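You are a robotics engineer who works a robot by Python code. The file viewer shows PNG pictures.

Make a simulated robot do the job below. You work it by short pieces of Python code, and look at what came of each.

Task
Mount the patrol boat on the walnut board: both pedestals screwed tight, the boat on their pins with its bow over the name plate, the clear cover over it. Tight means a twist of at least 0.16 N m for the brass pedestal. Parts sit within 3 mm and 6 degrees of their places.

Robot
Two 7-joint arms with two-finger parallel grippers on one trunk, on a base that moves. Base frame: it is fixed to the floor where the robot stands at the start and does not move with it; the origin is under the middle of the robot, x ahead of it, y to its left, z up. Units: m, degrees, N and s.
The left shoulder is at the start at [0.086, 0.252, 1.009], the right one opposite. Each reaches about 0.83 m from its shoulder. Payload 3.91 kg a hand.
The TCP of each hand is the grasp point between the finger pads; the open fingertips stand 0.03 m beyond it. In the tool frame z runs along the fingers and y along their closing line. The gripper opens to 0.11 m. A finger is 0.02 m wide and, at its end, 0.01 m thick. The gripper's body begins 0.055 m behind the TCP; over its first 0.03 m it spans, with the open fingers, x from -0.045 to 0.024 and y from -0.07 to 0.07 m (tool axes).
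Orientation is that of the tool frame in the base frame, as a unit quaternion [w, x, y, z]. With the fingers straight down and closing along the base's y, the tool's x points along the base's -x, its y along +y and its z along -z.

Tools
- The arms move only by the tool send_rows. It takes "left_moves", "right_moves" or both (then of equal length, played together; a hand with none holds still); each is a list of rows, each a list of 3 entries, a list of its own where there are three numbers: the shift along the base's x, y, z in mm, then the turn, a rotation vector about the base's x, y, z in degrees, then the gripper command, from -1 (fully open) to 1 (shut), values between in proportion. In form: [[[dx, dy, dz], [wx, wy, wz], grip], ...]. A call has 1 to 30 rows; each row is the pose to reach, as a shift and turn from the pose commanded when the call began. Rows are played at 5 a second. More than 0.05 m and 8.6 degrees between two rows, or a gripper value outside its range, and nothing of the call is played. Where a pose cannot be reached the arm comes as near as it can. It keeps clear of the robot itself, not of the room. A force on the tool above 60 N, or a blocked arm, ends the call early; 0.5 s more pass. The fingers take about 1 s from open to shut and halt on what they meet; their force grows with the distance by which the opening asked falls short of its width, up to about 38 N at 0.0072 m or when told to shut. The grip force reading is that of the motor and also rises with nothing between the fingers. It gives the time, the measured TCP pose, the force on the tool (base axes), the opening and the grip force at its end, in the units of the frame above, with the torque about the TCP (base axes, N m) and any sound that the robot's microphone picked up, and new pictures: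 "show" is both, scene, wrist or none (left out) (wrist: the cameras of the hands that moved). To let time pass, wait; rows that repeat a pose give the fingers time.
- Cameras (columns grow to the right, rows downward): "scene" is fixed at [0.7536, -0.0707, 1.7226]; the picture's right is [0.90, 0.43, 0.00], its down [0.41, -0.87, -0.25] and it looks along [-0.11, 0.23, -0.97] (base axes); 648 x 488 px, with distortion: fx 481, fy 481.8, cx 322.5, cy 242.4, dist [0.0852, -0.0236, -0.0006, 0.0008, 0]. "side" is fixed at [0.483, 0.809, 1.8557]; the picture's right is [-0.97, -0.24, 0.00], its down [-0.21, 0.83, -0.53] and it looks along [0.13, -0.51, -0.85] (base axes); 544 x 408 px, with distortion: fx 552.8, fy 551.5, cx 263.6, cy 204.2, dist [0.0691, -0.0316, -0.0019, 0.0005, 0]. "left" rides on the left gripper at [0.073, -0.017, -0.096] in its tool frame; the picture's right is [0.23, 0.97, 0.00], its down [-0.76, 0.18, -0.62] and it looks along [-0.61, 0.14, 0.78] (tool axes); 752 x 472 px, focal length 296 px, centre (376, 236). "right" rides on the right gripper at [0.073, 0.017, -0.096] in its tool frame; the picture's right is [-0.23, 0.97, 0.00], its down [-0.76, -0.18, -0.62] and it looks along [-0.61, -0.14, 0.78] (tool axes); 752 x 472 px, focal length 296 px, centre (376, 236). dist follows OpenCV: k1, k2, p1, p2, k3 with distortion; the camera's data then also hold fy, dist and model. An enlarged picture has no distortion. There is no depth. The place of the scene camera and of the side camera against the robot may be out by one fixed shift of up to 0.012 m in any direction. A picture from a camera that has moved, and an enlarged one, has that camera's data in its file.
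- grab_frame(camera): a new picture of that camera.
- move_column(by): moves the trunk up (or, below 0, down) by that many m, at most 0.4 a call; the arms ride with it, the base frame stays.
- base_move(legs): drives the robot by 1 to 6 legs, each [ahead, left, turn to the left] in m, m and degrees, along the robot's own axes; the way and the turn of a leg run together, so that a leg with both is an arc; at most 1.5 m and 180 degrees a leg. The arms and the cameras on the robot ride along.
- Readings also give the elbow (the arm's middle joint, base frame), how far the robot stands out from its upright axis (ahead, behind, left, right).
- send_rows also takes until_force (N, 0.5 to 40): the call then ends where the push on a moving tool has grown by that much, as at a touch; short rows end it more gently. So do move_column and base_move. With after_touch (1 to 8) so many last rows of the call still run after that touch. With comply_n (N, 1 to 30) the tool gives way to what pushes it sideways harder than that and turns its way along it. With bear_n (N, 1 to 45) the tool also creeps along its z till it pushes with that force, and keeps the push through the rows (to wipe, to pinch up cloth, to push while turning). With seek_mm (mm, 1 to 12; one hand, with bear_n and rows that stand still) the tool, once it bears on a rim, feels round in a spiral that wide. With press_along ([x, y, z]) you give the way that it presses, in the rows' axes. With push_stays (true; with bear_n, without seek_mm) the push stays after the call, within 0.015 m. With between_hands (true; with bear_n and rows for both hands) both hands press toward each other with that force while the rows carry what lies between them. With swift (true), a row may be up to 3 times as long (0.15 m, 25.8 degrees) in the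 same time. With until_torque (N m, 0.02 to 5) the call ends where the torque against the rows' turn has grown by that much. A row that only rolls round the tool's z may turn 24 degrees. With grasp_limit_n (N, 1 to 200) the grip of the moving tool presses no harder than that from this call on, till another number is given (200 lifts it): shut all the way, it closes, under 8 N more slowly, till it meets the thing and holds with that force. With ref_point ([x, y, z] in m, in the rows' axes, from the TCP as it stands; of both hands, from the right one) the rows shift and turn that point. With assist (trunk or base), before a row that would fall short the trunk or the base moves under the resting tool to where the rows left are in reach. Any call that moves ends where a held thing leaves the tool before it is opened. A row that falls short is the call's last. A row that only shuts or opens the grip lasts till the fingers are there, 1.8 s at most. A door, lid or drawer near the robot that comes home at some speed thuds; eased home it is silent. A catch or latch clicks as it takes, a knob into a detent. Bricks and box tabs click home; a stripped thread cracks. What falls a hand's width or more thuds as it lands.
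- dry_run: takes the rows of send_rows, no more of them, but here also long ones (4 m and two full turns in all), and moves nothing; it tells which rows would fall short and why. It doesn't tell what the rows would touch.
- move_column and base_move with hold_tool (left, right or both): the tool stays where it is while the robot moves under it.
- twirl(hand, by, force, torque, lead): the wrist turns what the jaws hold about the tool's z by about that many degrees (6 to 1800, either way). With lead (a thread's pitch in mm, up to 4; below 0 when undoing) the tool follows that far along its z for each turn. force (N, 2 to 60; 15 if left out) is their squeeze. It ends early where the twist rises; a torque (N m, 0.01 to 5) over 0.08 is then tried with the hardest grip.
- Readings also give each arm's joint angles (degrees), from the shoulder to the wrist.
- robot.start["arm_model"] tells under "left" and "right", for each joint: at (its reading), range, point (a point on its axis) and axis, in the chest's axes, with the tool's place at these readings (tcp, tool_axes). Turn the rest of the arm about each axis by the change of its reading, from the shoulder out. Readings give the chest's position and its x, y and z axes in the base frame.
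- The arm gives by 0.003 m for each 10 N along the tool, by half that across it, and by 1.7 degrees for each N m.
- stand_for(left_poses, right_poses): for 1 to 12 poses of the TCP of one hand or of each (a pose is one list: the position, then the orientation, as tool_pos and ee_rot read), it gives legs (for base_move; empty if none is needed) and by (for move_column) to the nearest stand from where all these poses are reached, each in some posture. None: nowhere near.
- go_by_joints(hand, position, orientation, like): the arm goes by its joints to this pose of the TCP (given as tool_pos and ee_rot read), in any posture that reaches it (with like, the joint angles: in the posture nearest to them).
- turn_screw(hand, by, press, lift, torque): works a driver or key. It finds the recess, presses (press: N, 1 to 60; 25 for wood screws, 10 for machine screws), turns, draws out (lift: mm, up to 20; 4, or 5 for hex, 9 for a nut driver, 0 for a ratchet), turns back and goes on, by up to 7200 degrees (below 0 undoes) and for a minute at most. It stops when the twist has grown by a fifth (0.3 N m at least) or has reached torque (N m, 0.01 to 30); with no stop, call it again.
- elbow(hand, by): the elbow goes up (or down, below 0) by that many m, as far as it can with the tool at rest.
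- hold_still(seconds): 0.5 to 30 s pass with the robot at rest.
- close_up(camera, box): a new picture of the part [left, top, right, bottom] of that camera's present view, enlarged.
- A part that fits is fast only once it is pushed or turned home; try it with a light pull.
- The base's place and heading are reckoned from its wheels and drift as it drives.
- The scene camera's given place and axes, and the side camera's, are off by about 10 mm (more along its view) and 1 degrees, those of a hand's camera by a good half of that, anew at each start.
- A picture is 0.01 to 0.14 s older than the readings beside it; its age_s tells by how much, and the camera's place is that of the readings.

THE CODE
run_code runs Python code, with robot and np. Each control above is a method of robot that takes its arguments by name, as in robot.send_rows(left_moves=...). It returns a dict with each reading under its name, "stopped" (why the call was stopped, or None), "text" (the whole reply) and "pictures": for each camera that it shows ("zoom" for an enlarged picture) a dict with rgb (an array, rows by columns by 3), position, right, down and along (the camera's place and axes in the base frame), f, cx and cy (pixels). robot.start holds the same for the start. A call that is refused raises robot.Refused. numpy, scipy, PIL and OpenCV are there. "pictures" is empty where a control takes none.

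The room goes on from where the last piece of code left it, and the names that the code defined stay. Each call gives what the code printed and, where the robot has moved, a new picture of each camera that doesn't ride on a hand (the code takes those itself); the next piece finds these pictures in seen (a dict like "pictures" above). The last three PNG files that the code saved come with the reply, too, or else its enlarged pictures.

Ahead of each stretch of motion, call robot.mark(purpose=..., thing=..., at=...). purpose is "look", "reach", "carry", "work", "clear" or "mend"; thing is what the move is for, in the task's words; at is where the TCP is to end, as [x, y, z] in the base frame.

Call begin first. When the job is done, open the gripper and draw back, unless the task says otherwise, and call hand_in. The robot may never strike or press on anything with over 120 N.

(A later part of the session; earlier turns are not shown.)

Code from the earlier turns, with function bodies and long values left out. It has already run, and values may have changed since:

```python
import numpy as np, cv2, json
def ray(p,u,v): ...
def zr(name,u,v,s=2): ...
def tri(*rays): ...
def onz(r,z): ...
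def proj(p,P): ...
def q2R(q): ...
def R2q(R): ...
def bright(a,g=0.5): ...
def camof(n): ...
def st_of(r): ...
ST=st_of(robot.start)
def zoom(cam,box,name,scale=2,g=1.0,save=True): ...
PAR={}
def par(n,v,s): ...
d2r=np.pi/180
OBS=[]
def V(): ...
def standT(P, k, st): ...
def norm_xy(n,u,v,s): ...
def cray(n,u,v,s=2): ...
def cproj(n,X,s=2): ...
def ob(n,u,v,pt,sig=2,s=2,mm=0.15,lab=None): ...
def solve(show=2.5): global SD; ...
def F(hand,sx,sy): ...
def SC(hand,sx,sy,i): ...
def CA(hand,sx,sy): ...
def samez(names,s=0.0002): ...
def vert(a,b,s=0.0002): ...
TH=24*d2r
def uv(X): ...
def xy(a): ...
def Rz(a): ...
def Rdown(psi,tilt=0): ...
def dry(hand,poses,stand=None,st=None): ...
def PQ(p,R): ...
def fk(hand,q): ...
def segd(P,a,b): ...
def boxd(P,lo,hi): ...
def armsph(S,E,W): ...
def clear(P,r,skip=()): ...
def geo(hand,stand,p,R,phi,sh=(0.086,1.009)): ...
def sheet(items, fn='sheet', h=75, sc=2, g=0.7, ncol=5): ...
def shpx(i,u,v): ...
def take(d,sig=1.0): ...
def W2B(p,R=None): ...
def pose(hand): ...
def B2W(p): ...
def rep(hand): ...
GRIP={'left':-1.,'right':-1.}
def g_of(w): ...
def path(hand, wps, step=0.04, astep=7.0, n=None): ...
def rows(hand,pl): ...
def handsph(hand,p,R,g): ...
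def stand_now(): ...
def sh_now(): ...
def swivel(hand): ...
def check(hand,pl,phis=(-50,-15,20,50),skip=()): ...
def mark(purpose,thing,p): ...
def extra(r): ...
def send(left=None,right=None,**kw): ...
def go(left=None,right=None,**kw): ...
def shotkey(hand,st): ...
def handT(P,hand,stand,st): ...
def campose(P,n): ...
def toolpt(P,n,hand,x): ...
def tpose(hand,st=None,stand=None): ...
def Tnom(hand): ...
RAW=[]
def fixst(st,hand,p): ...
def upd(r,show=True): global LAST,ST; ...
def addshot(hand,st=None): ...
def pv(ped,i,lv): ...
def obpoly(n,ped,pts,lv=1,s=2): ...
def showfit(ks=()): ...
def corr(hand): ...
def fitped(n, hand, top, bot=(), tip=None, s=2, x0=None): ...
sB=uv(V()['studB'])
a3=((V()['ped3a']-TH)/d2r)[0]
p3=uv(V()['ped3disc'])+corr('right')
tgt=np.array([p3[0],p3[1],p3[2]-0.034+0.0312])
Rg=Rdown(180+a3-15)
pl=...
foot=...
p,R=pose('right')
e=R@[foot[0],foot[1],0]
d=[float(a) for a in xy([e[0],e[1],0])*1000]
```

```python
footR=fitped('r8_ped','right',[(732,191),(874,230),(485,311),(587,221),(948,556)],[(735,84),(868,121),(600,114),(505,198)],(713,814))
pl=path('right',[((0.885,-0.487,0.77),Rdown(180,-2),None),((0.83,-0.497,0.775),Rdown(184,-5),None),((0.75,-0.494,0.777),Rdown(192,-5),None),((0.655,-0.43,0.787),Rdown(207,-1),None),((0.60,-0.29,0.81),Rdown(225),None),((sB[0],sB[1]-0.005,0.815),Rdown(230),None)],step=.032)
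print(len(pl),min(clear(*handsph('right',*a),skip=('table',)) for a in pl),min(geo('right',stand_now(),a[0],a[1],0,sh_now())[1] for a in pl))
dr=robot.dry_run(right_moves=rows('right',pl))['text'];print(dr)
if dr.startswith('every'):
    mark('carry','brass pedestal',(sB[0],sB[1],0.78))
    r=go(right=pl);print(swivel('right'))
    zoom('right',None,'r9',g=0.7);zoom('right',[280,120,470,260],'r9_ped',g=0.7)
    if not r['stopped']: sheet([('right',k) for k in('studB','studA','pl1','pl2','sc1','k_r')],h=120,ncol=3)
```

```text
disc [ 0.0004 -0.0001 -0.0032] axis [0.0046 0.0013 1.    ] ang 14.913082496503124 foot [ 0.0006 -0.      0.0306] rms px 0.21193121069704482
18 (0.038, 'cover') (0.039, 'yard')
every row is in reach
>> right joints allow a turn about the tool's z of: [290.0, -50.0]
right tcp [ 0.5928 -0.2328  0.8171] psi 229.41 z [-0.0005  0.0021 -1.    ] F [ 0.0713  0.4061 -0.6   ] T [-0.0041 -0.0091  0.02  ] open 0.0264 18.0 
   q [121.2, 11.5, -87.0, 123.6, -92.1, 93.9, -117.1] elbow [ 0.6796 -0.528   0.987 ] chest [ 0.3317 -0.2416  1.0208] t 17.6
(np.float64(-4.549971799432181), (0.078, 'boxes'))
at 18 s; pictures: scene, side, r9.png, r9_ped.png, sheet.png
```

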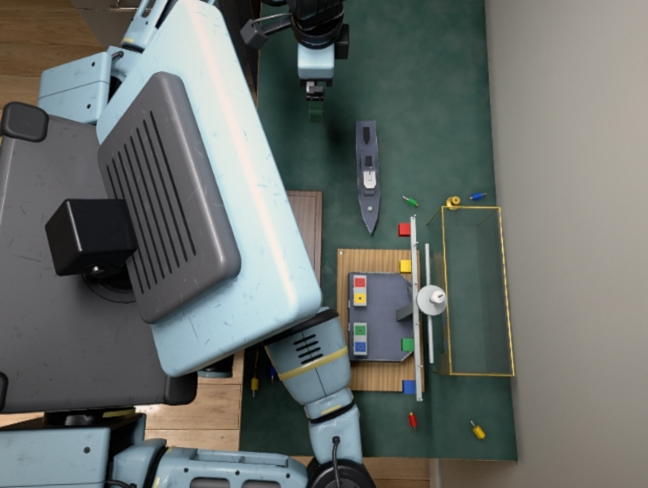

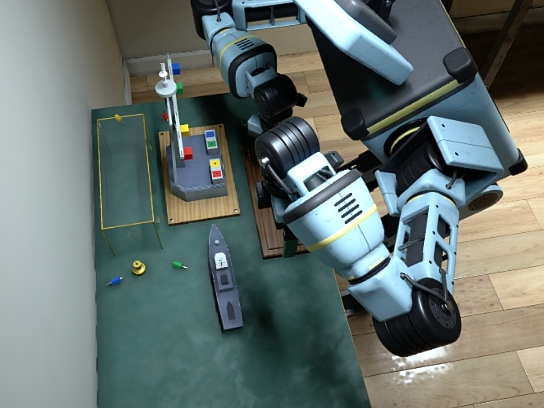

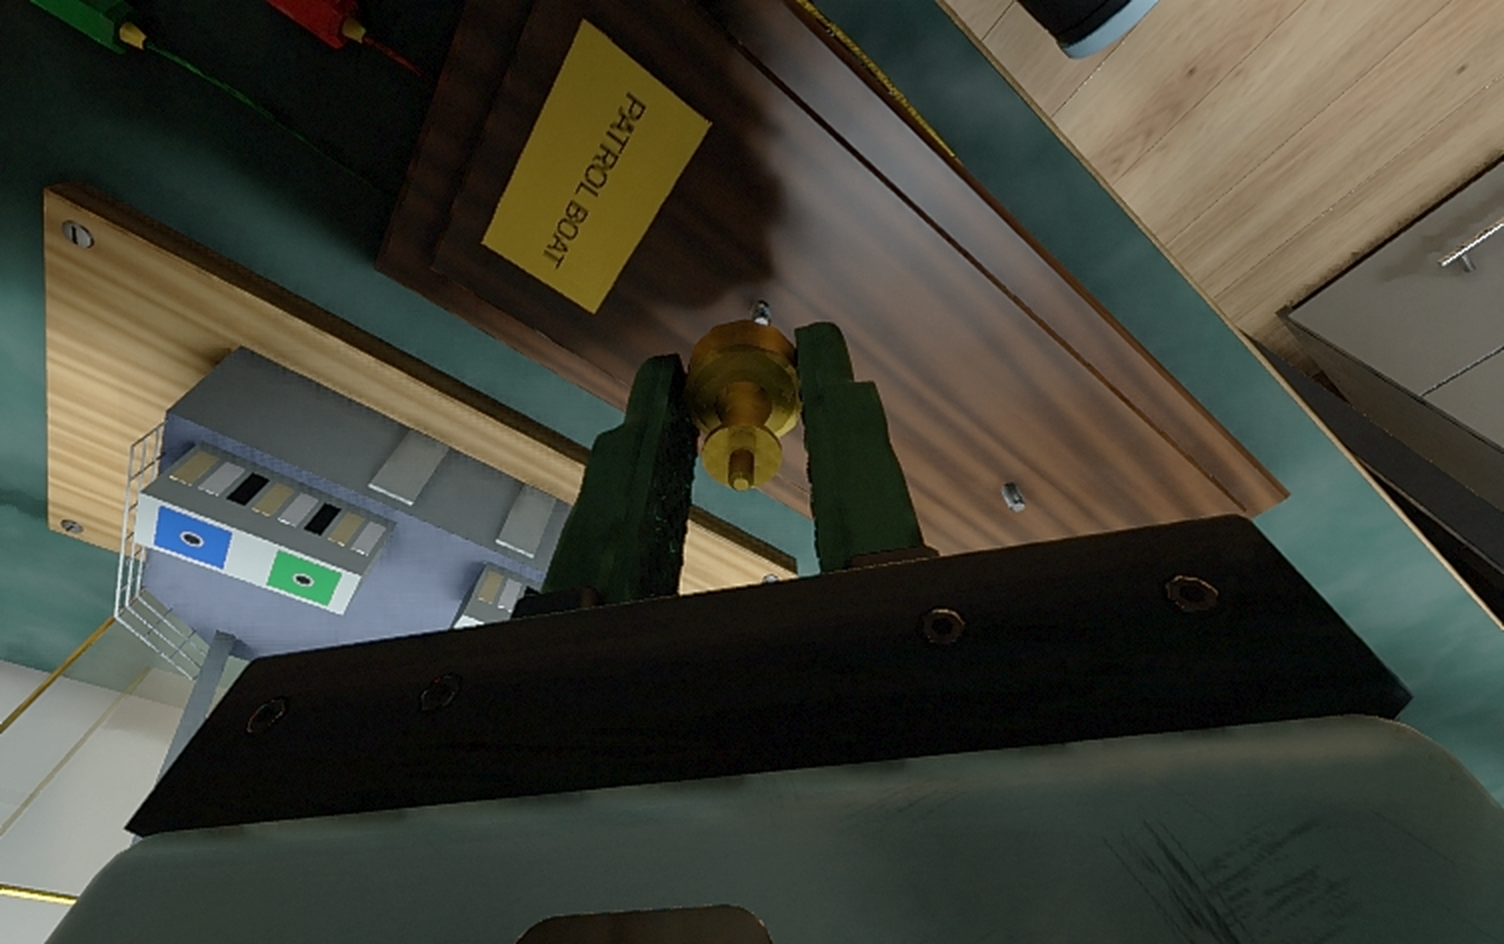

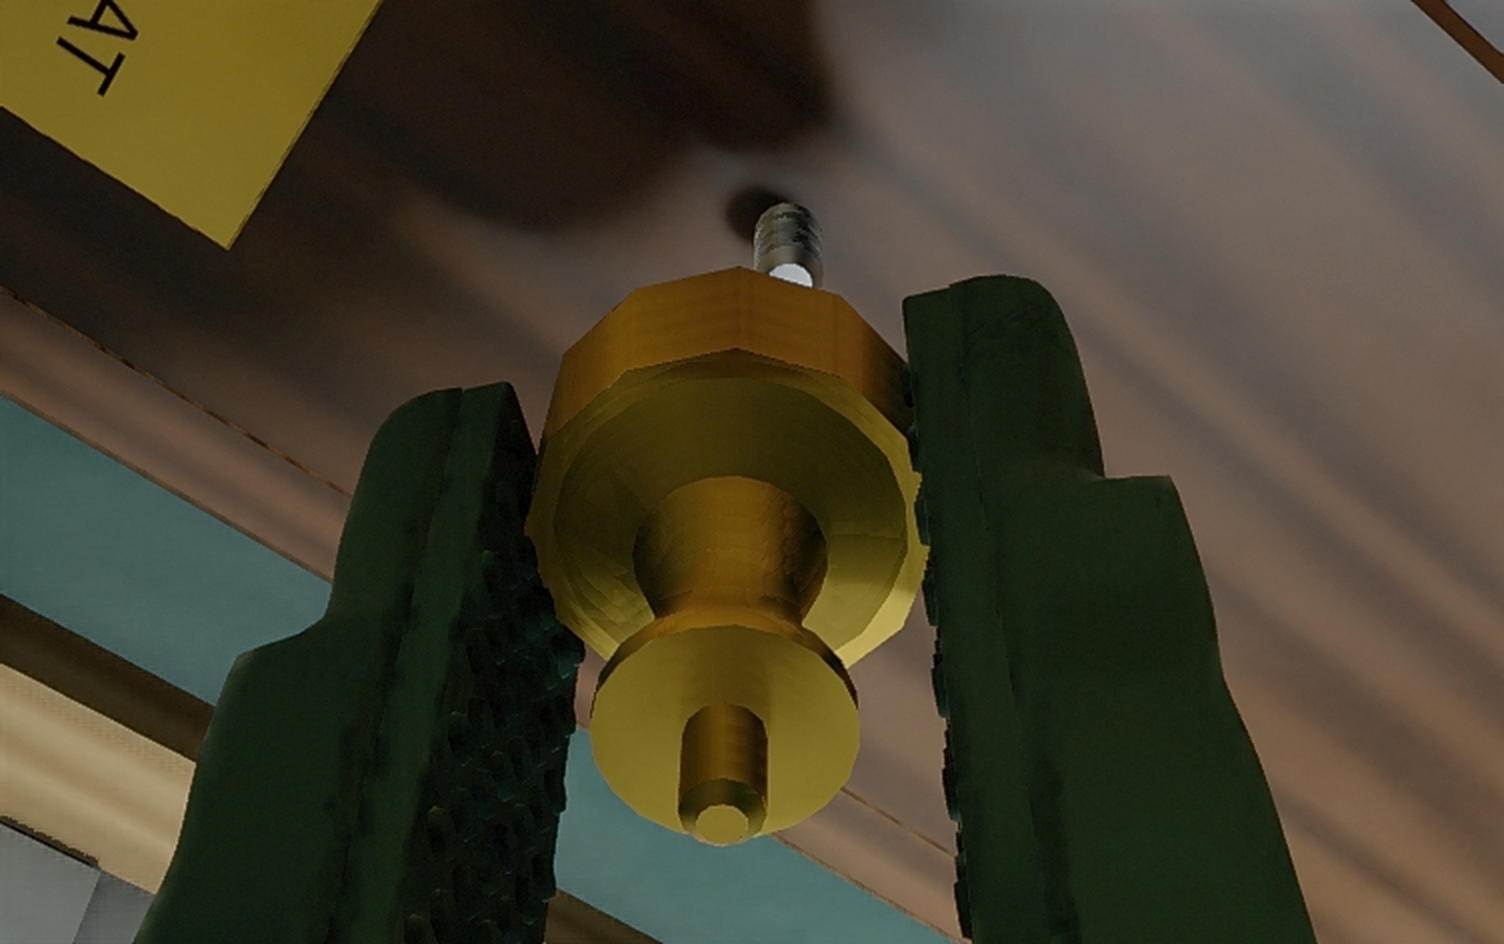

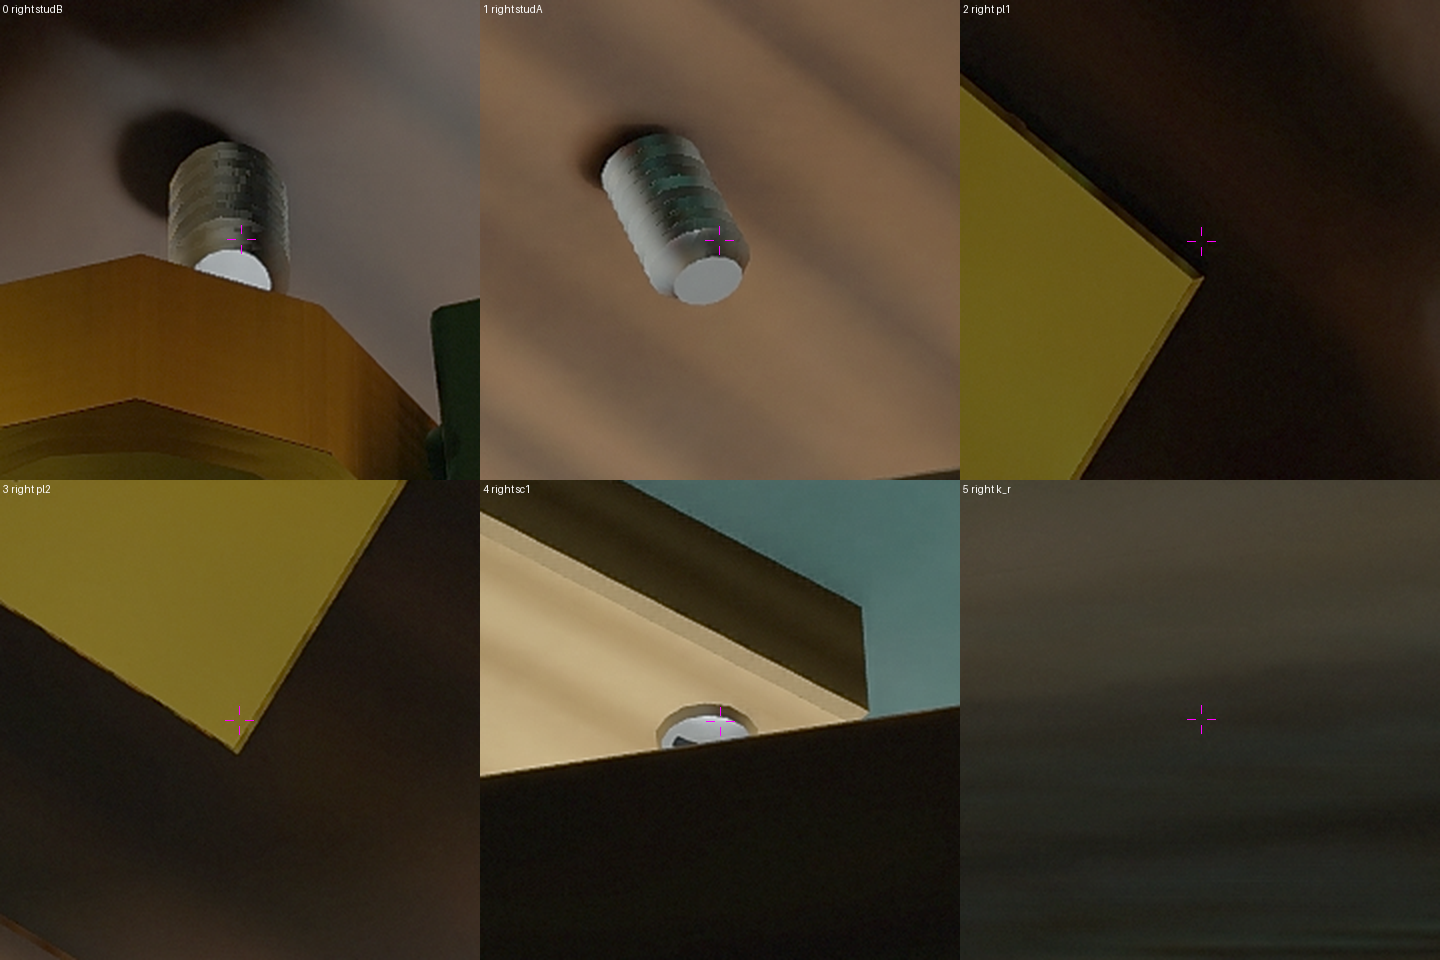

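```python
take({0:(232,277),1:(708,280),2:(1195,280),3:(234,753)})
sheet([('right',k) for k in('pl3','pl4','sc3','k_b','sc4')],h=120,ncol=3)
```

```text
at 18 s; pictures: sheet.png
```

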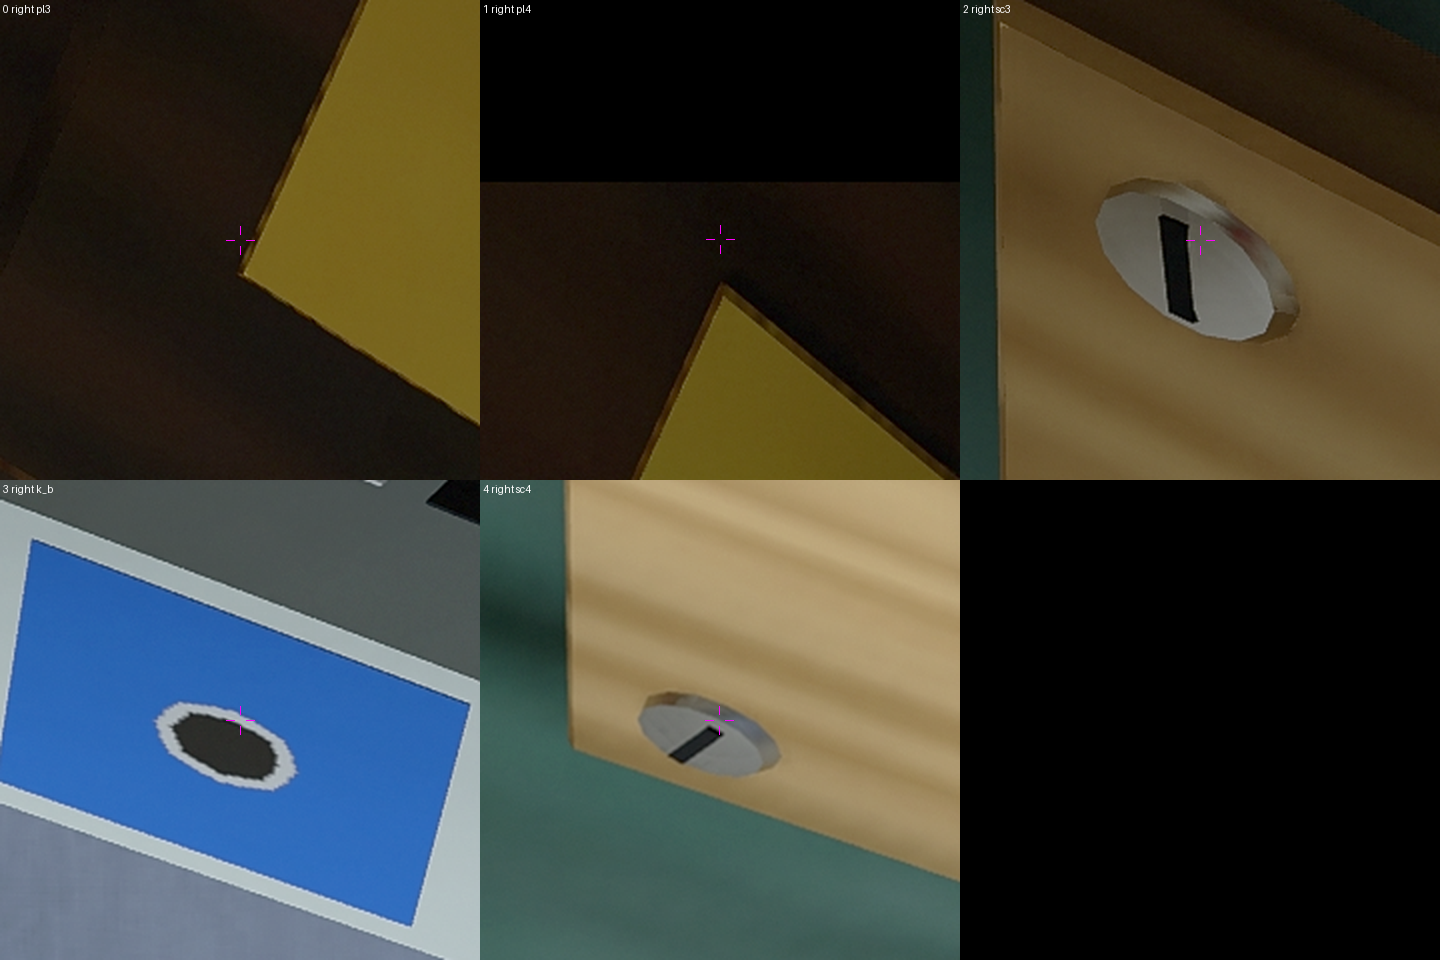

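```python
take({0:(243,276),1:(723,293),2:(1181,267),3:(226,746),4:(700,742)})
def addshot(hand,st=None):
    k=shotkey(hand,st or ST)
    if k not in PAR: par(k,np.zeros(6),[.001]*3+[.12*d2r]*3)
    return k
for k in PAR:
    if k.startswith('shot'): PAR[k][2]=np.array([.001]*3+[.12*d2r]*3)
addshot('right');solve(2);showfit(('studA','studB','pl1','c4b','ped1disc'))
footR=fitped('r9_ped','right',[(737,348),(846,378),(625,371)],[(739,266),(841,294),(636,289),(563,353)],(722,825))
p,R=tpose('right');print(p,R[:,2],'foot->stud',uv(V()['studB'])-(p+R@footR),corr('right'))
for h in('left','right'):print(h,np.mean([a[1] for a in RAW if a[0]==h],0),np.mean([a[2] for a in RAW if a[0]==h],0))
```

```text
rms 0.3752735724161896 cost 42.27418634775831
cam_scene [-0.01   -0.0097  0.0175 -0.0176  0.0133  0.0048] [0.0016 0.0015 0.0015 0.0015 0.0017 0.0018]
cam_side [ 0.0035 -0.0005  0.0011  0.0058  0.0119 -0.0005] [0.0022 0.002  0.0022 0.0014 0.0017 0.0018]
cam_left [ 0.0004 -0.0085  0.0023 -0.0009 -0.0031  0.0046] [0.0002 0.0005 0.0007 0.0018 0.0015 0.0013]
cam_right [ 0.0022  0.0021  0.0008 -0.0098 -0.0032 -0.0046] [0.0002 0.0005 0.0007 0.0016 0.0013 0.0011]
stand0 [ 0. -0.  0.] [0. 0. 0.]
fing [0.0097 0.0007 0.0299] [0.0001 0.0001 0.0007]
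stand1 [-0.0051  0.0003  0.001 ] [0.0012 0.0012 0.002 ]
shot_left_0.3826_0.3117_1. [-0.      0.0002 -0.0001 -0.0008  0.001   0.0013] [0.0008 0.0008 0.0007 0.0014 0.0016 0.0017]
shot_right_0.4133_-0.1259_ [ 0.0001 -0.0002 -0.      0.      0.0006 -0.0012] [0.0008 0.0008 0.0007 0.0015 0.0016 0.0017]
shot_left_0.5589_0.3256_1. [ 0.0005 -0.      0.0008  0.0008 -0.0012 -0.0021] [0.0007 0.0008 0.0007 0.0017 0.0017 0.0016]
shot_right_0.7692_-0.0600_ [ 0.0008  0.0003 -0.0001 -0.0006 -0.0009  0.0004] [0.0006 0.0006 0.0006 0.0014 0.0016 0.0013]
shot_right_1.0162_-0.0679_ [-0.0005 -0.0004 -0.0001 -0.0005 -0.0003  0.0006] [0.0005 0.0005 0.0005 0.0018 0.0019 0.0017]
pedg [ 0.014  -0.0219 -0.0338] [0.0001 0.0002 0.0003]
shot_right_1.0179_-0.0665_ [ 0.0002  0.0004 -0.0002  0.0006 -0.0007 -0.0001] [0.0005 0.0005 0.0005 0.0017 0.002  0.0019]
shot_right_0.9912_-0.1360_ [-0.0003  0.0002  0.0006  0.0002  0.0002  0.    ] [0.0006 0.0006 0.0006 0.0019 0.002  0.002 ]
shot_right_0.6411_0.0275_0 [-0.0007 -0.0005 -0.0008 -0.0005  0.0008  0.0013] [0.0005 0.0006 0.0005 0.0018 0.0015 0.0014]
studA [ 0.5922 -0.1076  0.7508] [0.001  0.0009 0.0011]
studB [ 0.591  -0.228   0.7507] [0.001  0.0009 0.0011]
pl1 [ 0.5593 -0.2679  0.7412] [0.001  0.0009 0.0011]
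c4b [ 0.8799 -0.3753  0.7189] [0.0013 0.0012 0.0011]
ped1disc [ 0.9325 -0.0297  0.7532] [0.0013 0.0012 0.001 ]
disc [ 0.0006 -0.     -0.0035] axis [0.0056 0.0027 1.    ] ang 14.853344841821757 foot [0.0008 0.     0.0304] rms px 0.2331699495186058
[ 0.5914 -0.2332  0.8163] [-0.0014  0.002  -1.    ] foot->stud [ 0.0001  0.0056 -0.0352] [0.0009 0.0002 0.0008]
left [ 0.0009 -0.0018 -0.0012] [ 0.1326 -0.0633  0.0718]
right [-0.0006 -0.      0.    ] [ 0.0073 -0.0328 -0.0755]
at 18 s; pictures: none, as the robot has not moved
```

```python
cR=corr('right');sB=uv(V()['studB']);R230=Rdown(230)
tg=sB+cR-R230@footR
go(right=path('right',[(tg+[0,0,.014],R230,None),(tg+[0,0,.003],None,None)],step=.014))
p,R=pose('right');print('err',p+R@footR-cR-sB)
def down(hand,tg,R,zs,**kw): return go(**{hand:[(tg+[0,0,z],R,GRIP[hand]) for z in zs]},**kw)
down('right',tg,R230,np.arange(.002,-.0101,-.001),until_force=3)
p,R=pose('right');print('err',p+R@footR-cR-sB)
zoom('right',[280,120,470,260],'r10_ped',g=0.6)
sheet([('right',k) for k in('studA','pl1','pl2')],h=120,ncol=3)
```

```text
>> right joints allow a turn about the tool's z of: [290.0, -50.0]
right tcp [ 0.5894 -0.2277  0.7841] psi 230.09 z [-0.0016  0.0026 -1.    ] F [-0.0607  0.3554  0.1   ] T [-0.0091  0.0041 -0.02  ] open 0.0264 18.1 
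   q [118.2, 10.7, -90.7, 122.5, -97.0, 91.9, -117.7] elbow [ 0.6813 -0.526   0.9648] chest [ 0.3313 -0.2422  1.0208] t 18.8
err [-0.003  -0.0003  0.0023]
>> right joints allow a turn about the tool's z of: [290.0, -50.0]
>> stopped in row 5 (right hand): the force on the tool changed by as much as was asked; the commanded pose now lies on the row's line, as far along as the tool got
STOPPED stopped in row 5 (right hand): the force on the tool changed by as much as was asked; the commanded pose now lies on the row's line, as far along as the tool got
right tcp [ 0.593  -0.2265  0.7819] psi 230.13 z [ 0.0003 -0.0062 -1.    ] F [ 0.3247 -0.254  -0.5   ] T [0. 0. 0.] open 0.0264 18.2 
   q [118.2, 10.4, -90.9, 121.5, -97.0, 92.0, -118.4] elbow [ 0.683  -0.5224  0.965 ] chest [ 0.3312 -0.2423  1.0208] t 20.4
err [0.0006 0.0006 0.0001]
at 20 s; pictures: scene, side, r10_ped.png, sheet.png
```

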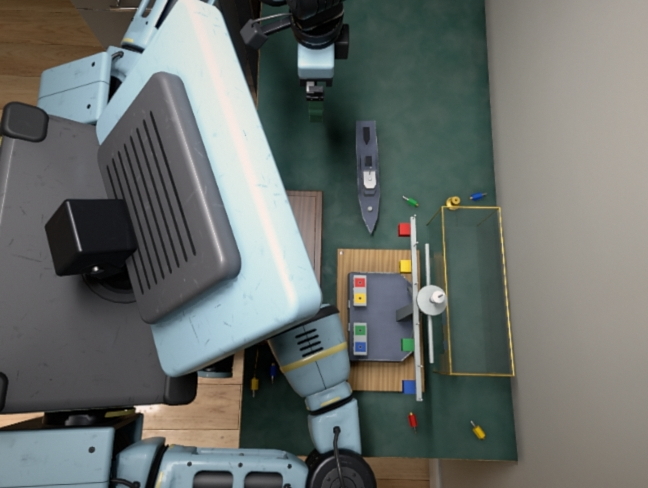

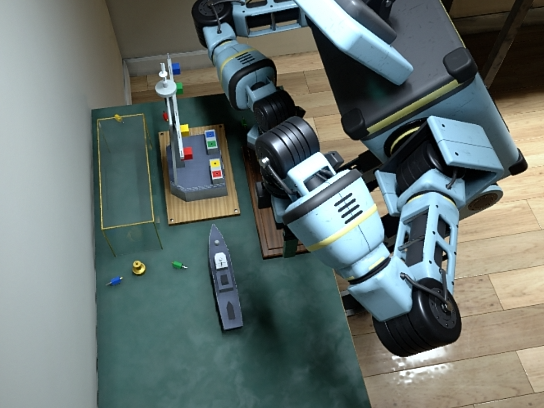

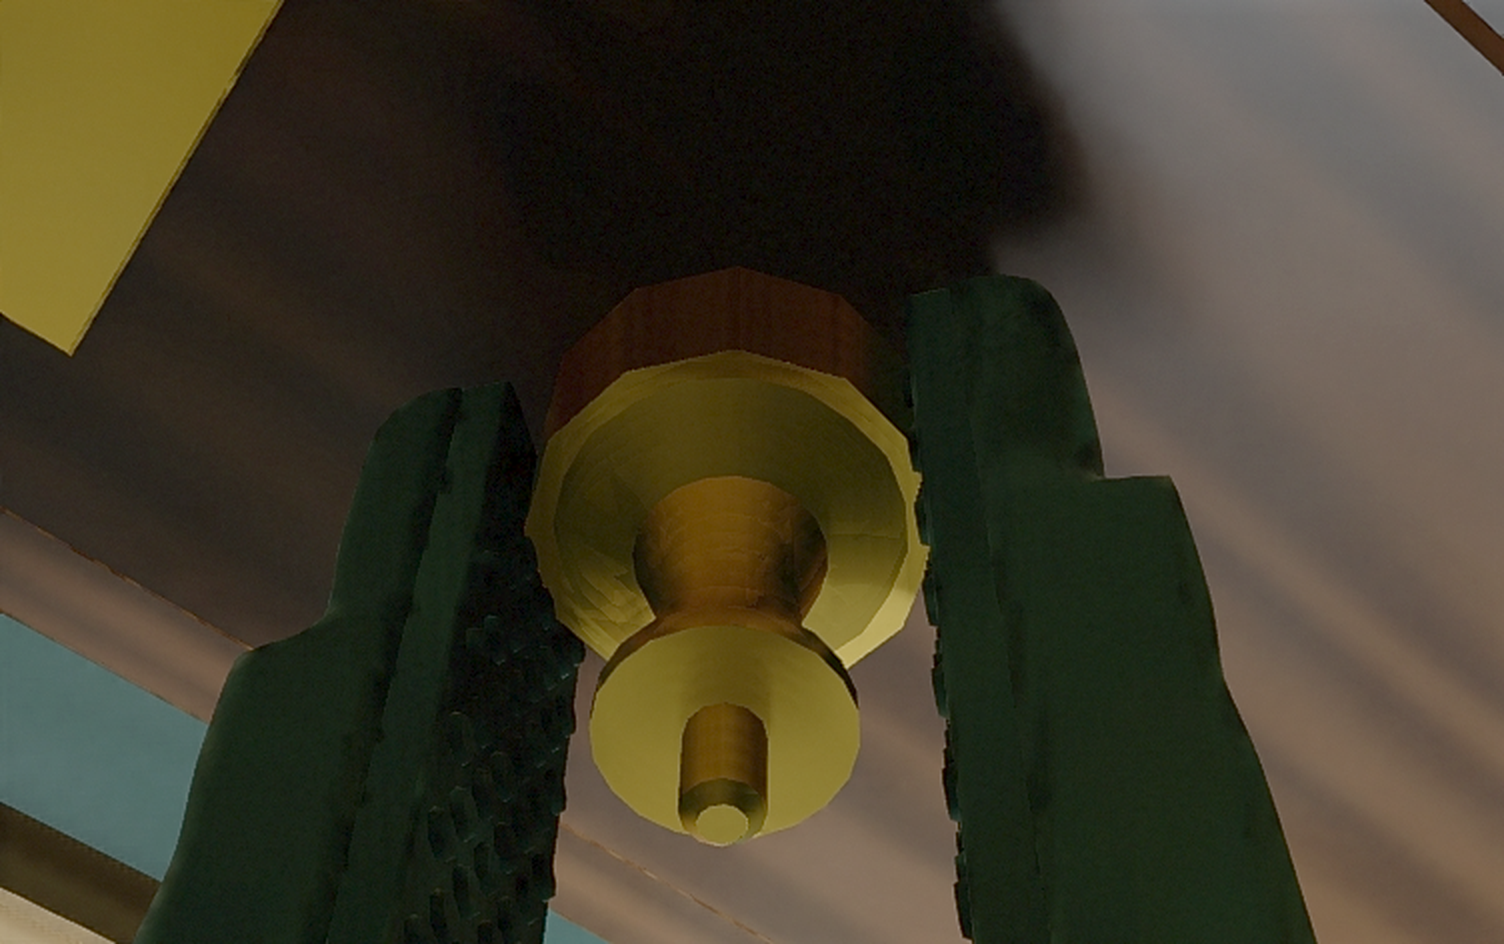

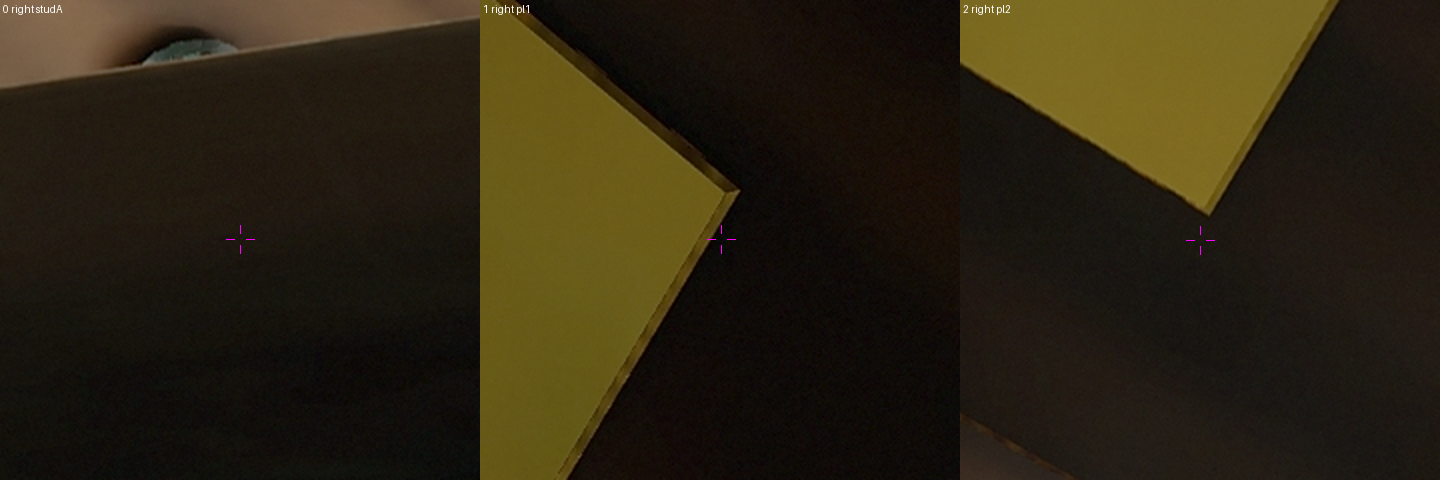

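```python
take({1:(727,194),2:(1207,214)})
sheet([('right',k) for k in('pl3','pl4','sc3','k_b','sc4')],h=120,ncol=3)
```

```text
out right pl4
out right sc3
out right sc4
at 20 s; pictures: sheet.png
```

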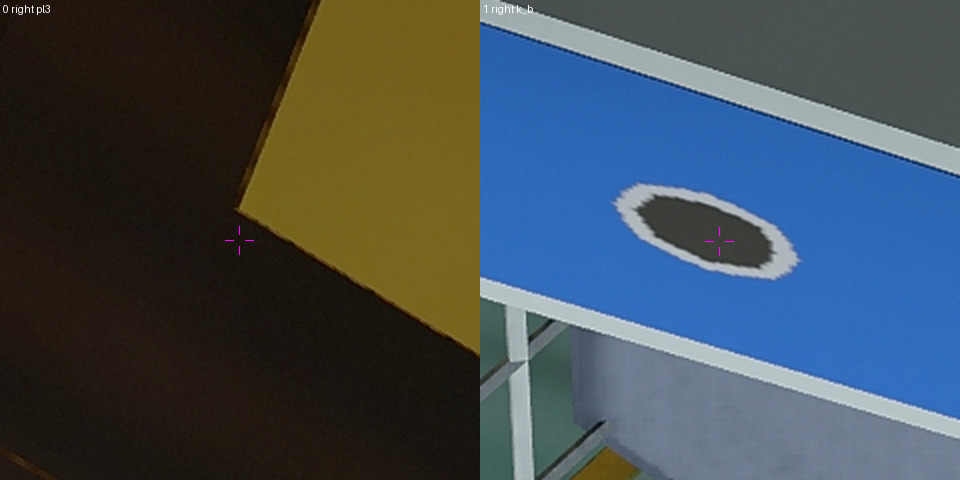

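```python
take({0:(239,209),1:(706,231)})
def addshot(hand,st=None):
    k=shotkey(hand,st or ST)
    if k not in PAR: par(k,np.zeros(6),[.001]*3+[.17*d2r]*3)
    return k
for k in PAR:
    if k.startswith('shot'): PAR[k][2]=np.array([.001]*3+[.17*d2r]*3)
for o in OBS:
    if o['n'].startswith('P'): o['mm']=0.05e-3
k=addshot('right');solve(2);print(V()[k],SD[k])
p,R=tpose('right');print(p,R[:,2],'foot->stud',uv(V()['studB'])-(p+R@footR),corr('right'))
print(np.std([a[1] for a in RAW if a[0]=='right'],0),np.std([a[2] for a in RAW if a[0]=='right'],0))
for a in RAW[-8:]:print(a)
```

```text
rms 0.37987227617041364 cost 44.202366366208565
[ 0.0009  0.0007 -0.      0.0002  0.0015 -0.0009] [0.0005 0.0005 0.0005 0.0026 0.0023 0.0017]
[ 0.5944 -0.226   0.7819] [-0.001  -0.0054 -1.    ] foot->stud [-0.0028 -0.0012 -0.0009] [-0.0011 -0.0003  0.    ]
[0.0008 0.001  0.0008] [0.0943 0.0976 0.0962]
('left', array([ 0.0012, -0.002 , -0.0013]), array([ 0.1451, -0.0784,  0.0517]))
('right', array([-0.0014,  0.0007, -0.0015]), array([ 0.0209,  0.0583, -0.0824]))
('left', array([ 0.0013, -0.002 , -0.0013]), array([ 0.1571, -0.0772,  0.0442]))
('right', array([ 0.0005, -0.0005,  0.0006]), array([ 0.077 , -0.0866, -0.2981]))
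('left', array([ 0.0012, -0.002 , -0.0012]), array([ 0.1411, -0.0827,  0.0563]))
('right', array([-0.0013, -0.0004,  0.0004]), array([-0.086 ,  0.0123,  0.0431]))
('left', array([ 0.0012, -0.002 , -0.0013]), array([ 0.1455, -0.0826,  0.0545]))
('right', array([-0.0006, -0.0012, -0.0002]), array([-0.0557, -0.1239,  0.0786]))
at 20 s; pictures: none, as the robot has not moved
```

```python
def rel(hand,ds,g=None):
    # rows from table-frame shifts (m) and optional turn about z (deg)
    return [[[float(a) for a in xy(d[:3])*1000],[0,0,float(d[3]) if len(d)>3 else 0],GRIP[hand] if g is None else g] for d in ds]
e=uv(V()['studB'])-(p+R@footR)
send(right=rel('right',[(e[0]*.6,e[1]*.6,.0003),(e[0],e[1],.0003)]+[(e[0],e[1],z) for z in np.arange(-.001,-.0111,-.001)]),until_force=3)
sheet([('right',k) for k in('pl1','pl2','pl3','k_b')],h=120,ncol=3)
```

```text
>> right joints allow a turn about the tool's z of: [290.0, -50.0]
>> stopped in row 11 (right hand): the force on the tool changed by as much as was asked; the commanded pose now lies on the row's line, as far along as the tool got
STOPPED stopped in row 11 (right hand): the force on the tool changed by as much as was asked; the commanded pose now lies on the row's line, as far along as the tool got
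right tcp [ 0.5917 -0.2279  0.7751] psi 230.11 z [ 0.0003 -0.0044 -1.    ] F [-0.6902  0.4167  0.1   ] T [ 0.0254  0.0325 -0.04  ] open 0.0264 18.7 
   q [117.5, 10.6, -91.7, 122.0, -98.0, 91.6, -118.1] elbow [ 0.6775 -0.5216  0.9627] chest [ 0.3316 -0.2421  1.0208] t 23.0
at 23 s; pictures: scene, side, sheet.png
```

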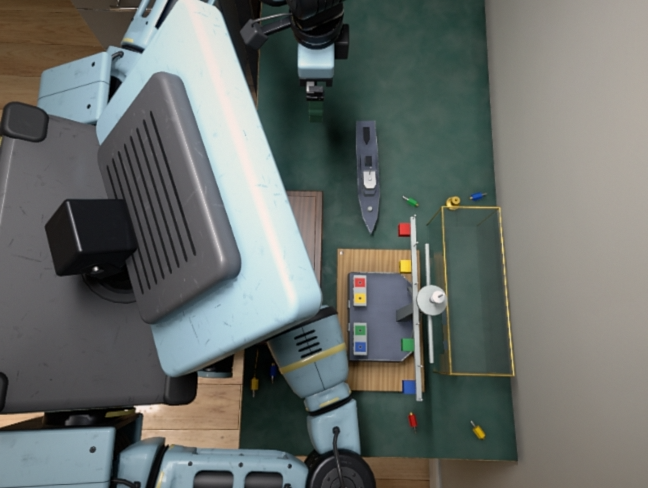

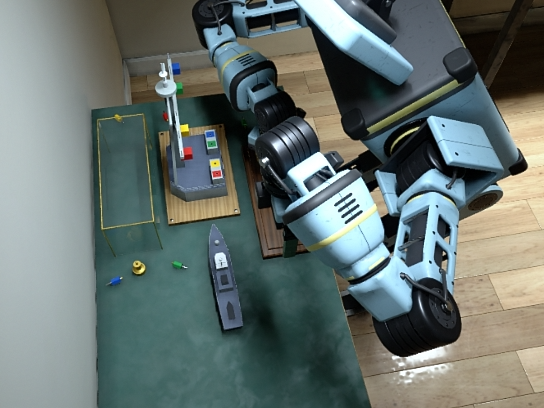

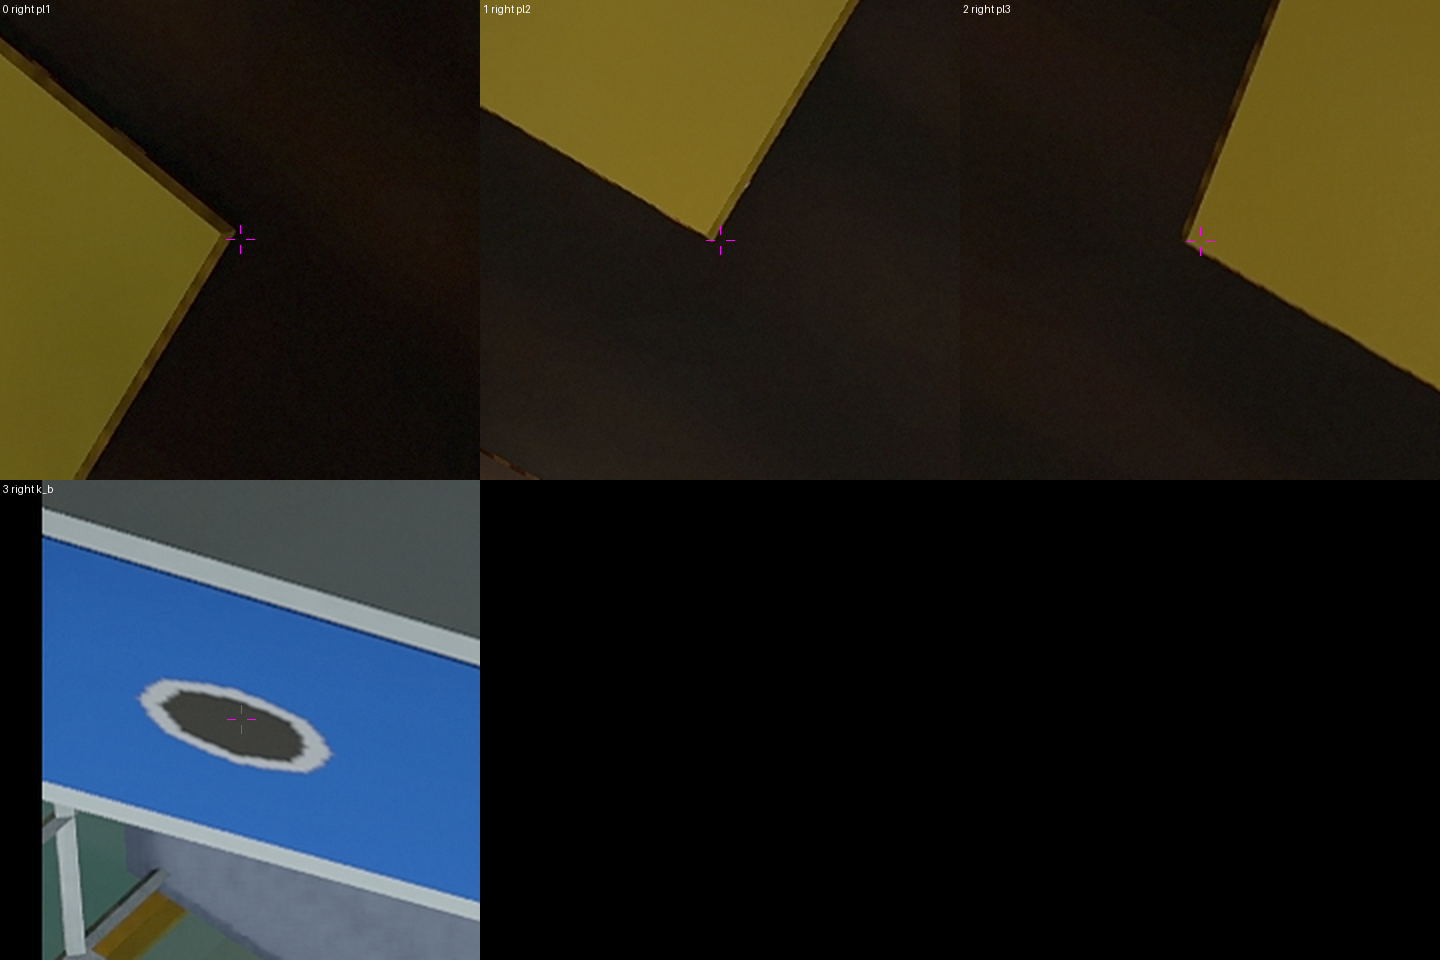

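```python
take({0:(222,235),1:(710,240),2:(1188,241),3:(235,726)})
k=addshot('right');solve(2)
p,R=tpose('right');print(p,R[:,2],'foot->stud',uv(V()['studB'])-(p+R@footR),corr('right'),uv(V()['pl1']),uv(V()['studB']))
pR0=p.copy()
rw=rel('right',[(0,0,0,-a) for a in(6,18,36,54,72,90,108,126,144,162,180,198,216,234,252,264,270)])
print(robot.dry_run(right_moves=rw)['text'])
zoom('side',[235,130,325,220],'d_b1',g=0.6)
```

```text
rms 0.37689207210577697 cost 44.5683874973343
[ 0.5916 -0.2274  0.7751] [ 0.0001 -0.0038 -1.    ] foot->stud [-0.0001  0.0001  0.0059] [ 0.0001 -0.0003  0.    ] [ 0.5594 -0.268   0.741 ] [ 0.591  -0.228   0.7506]
every row is in reach
at 23 s; pictures: scene, side, d_b1.png
```

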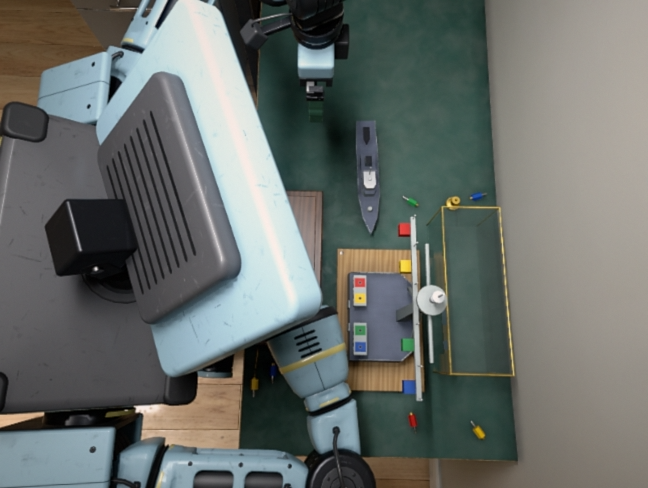

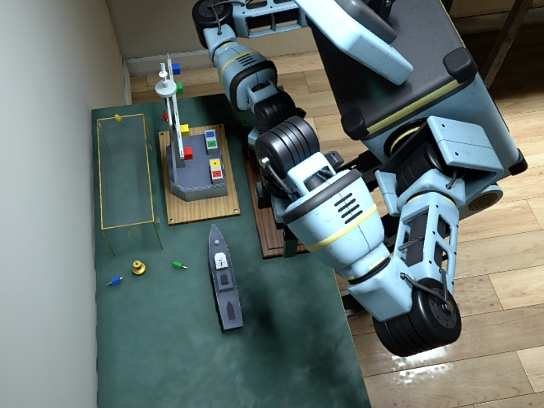

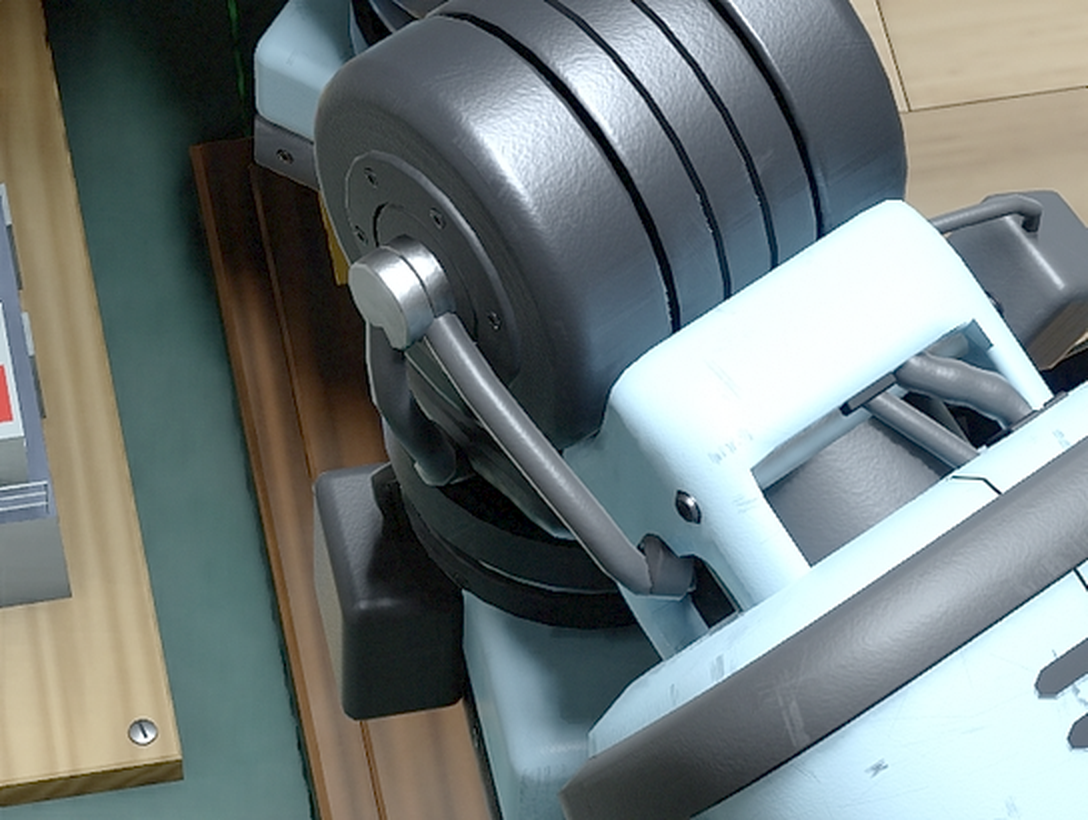

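```python
mark('work','brass pedestal',(sB[0],sB[1],0.771))
off=R@np.array([footR[0],footR[1],0])
r=send(right=rw,bear_n=4,until_torque=0.15,ref_point=[float(a) for a in xy(off)])
zoom('right',None,'r11',g=0.6);zoom('right',[280,120,470,260],'r11_ped',g=0.6)
sheet([('right',k) for k in('pl1','pl2','pl3','pl4','studA')],h=120,ncol=3)
```

```text
>> right joints allow a turn about the tool's z of: [20.0, -320.0]
right tcp [ 0.5916 -0.2294  0.7738] psi 320.10 z [ 0.0031  0.0018 -1.    ] F [-0.0813 -0.1827  2.8   ] T [-0.0142  0.0173  0.05  ] open 0.0264 18.2 
   q [94.3, 7.9, -73.3, 122.5, -111.8, 115.1, 145.4] elbow [ 0.6404 -0.5074  0.8445] chest [ 0.3315 -0.2419  1.0208] t 27.0
out right pl3
at 27 s; pictures: scene, side, r11.png, r11_ped.png, sheet.png
```

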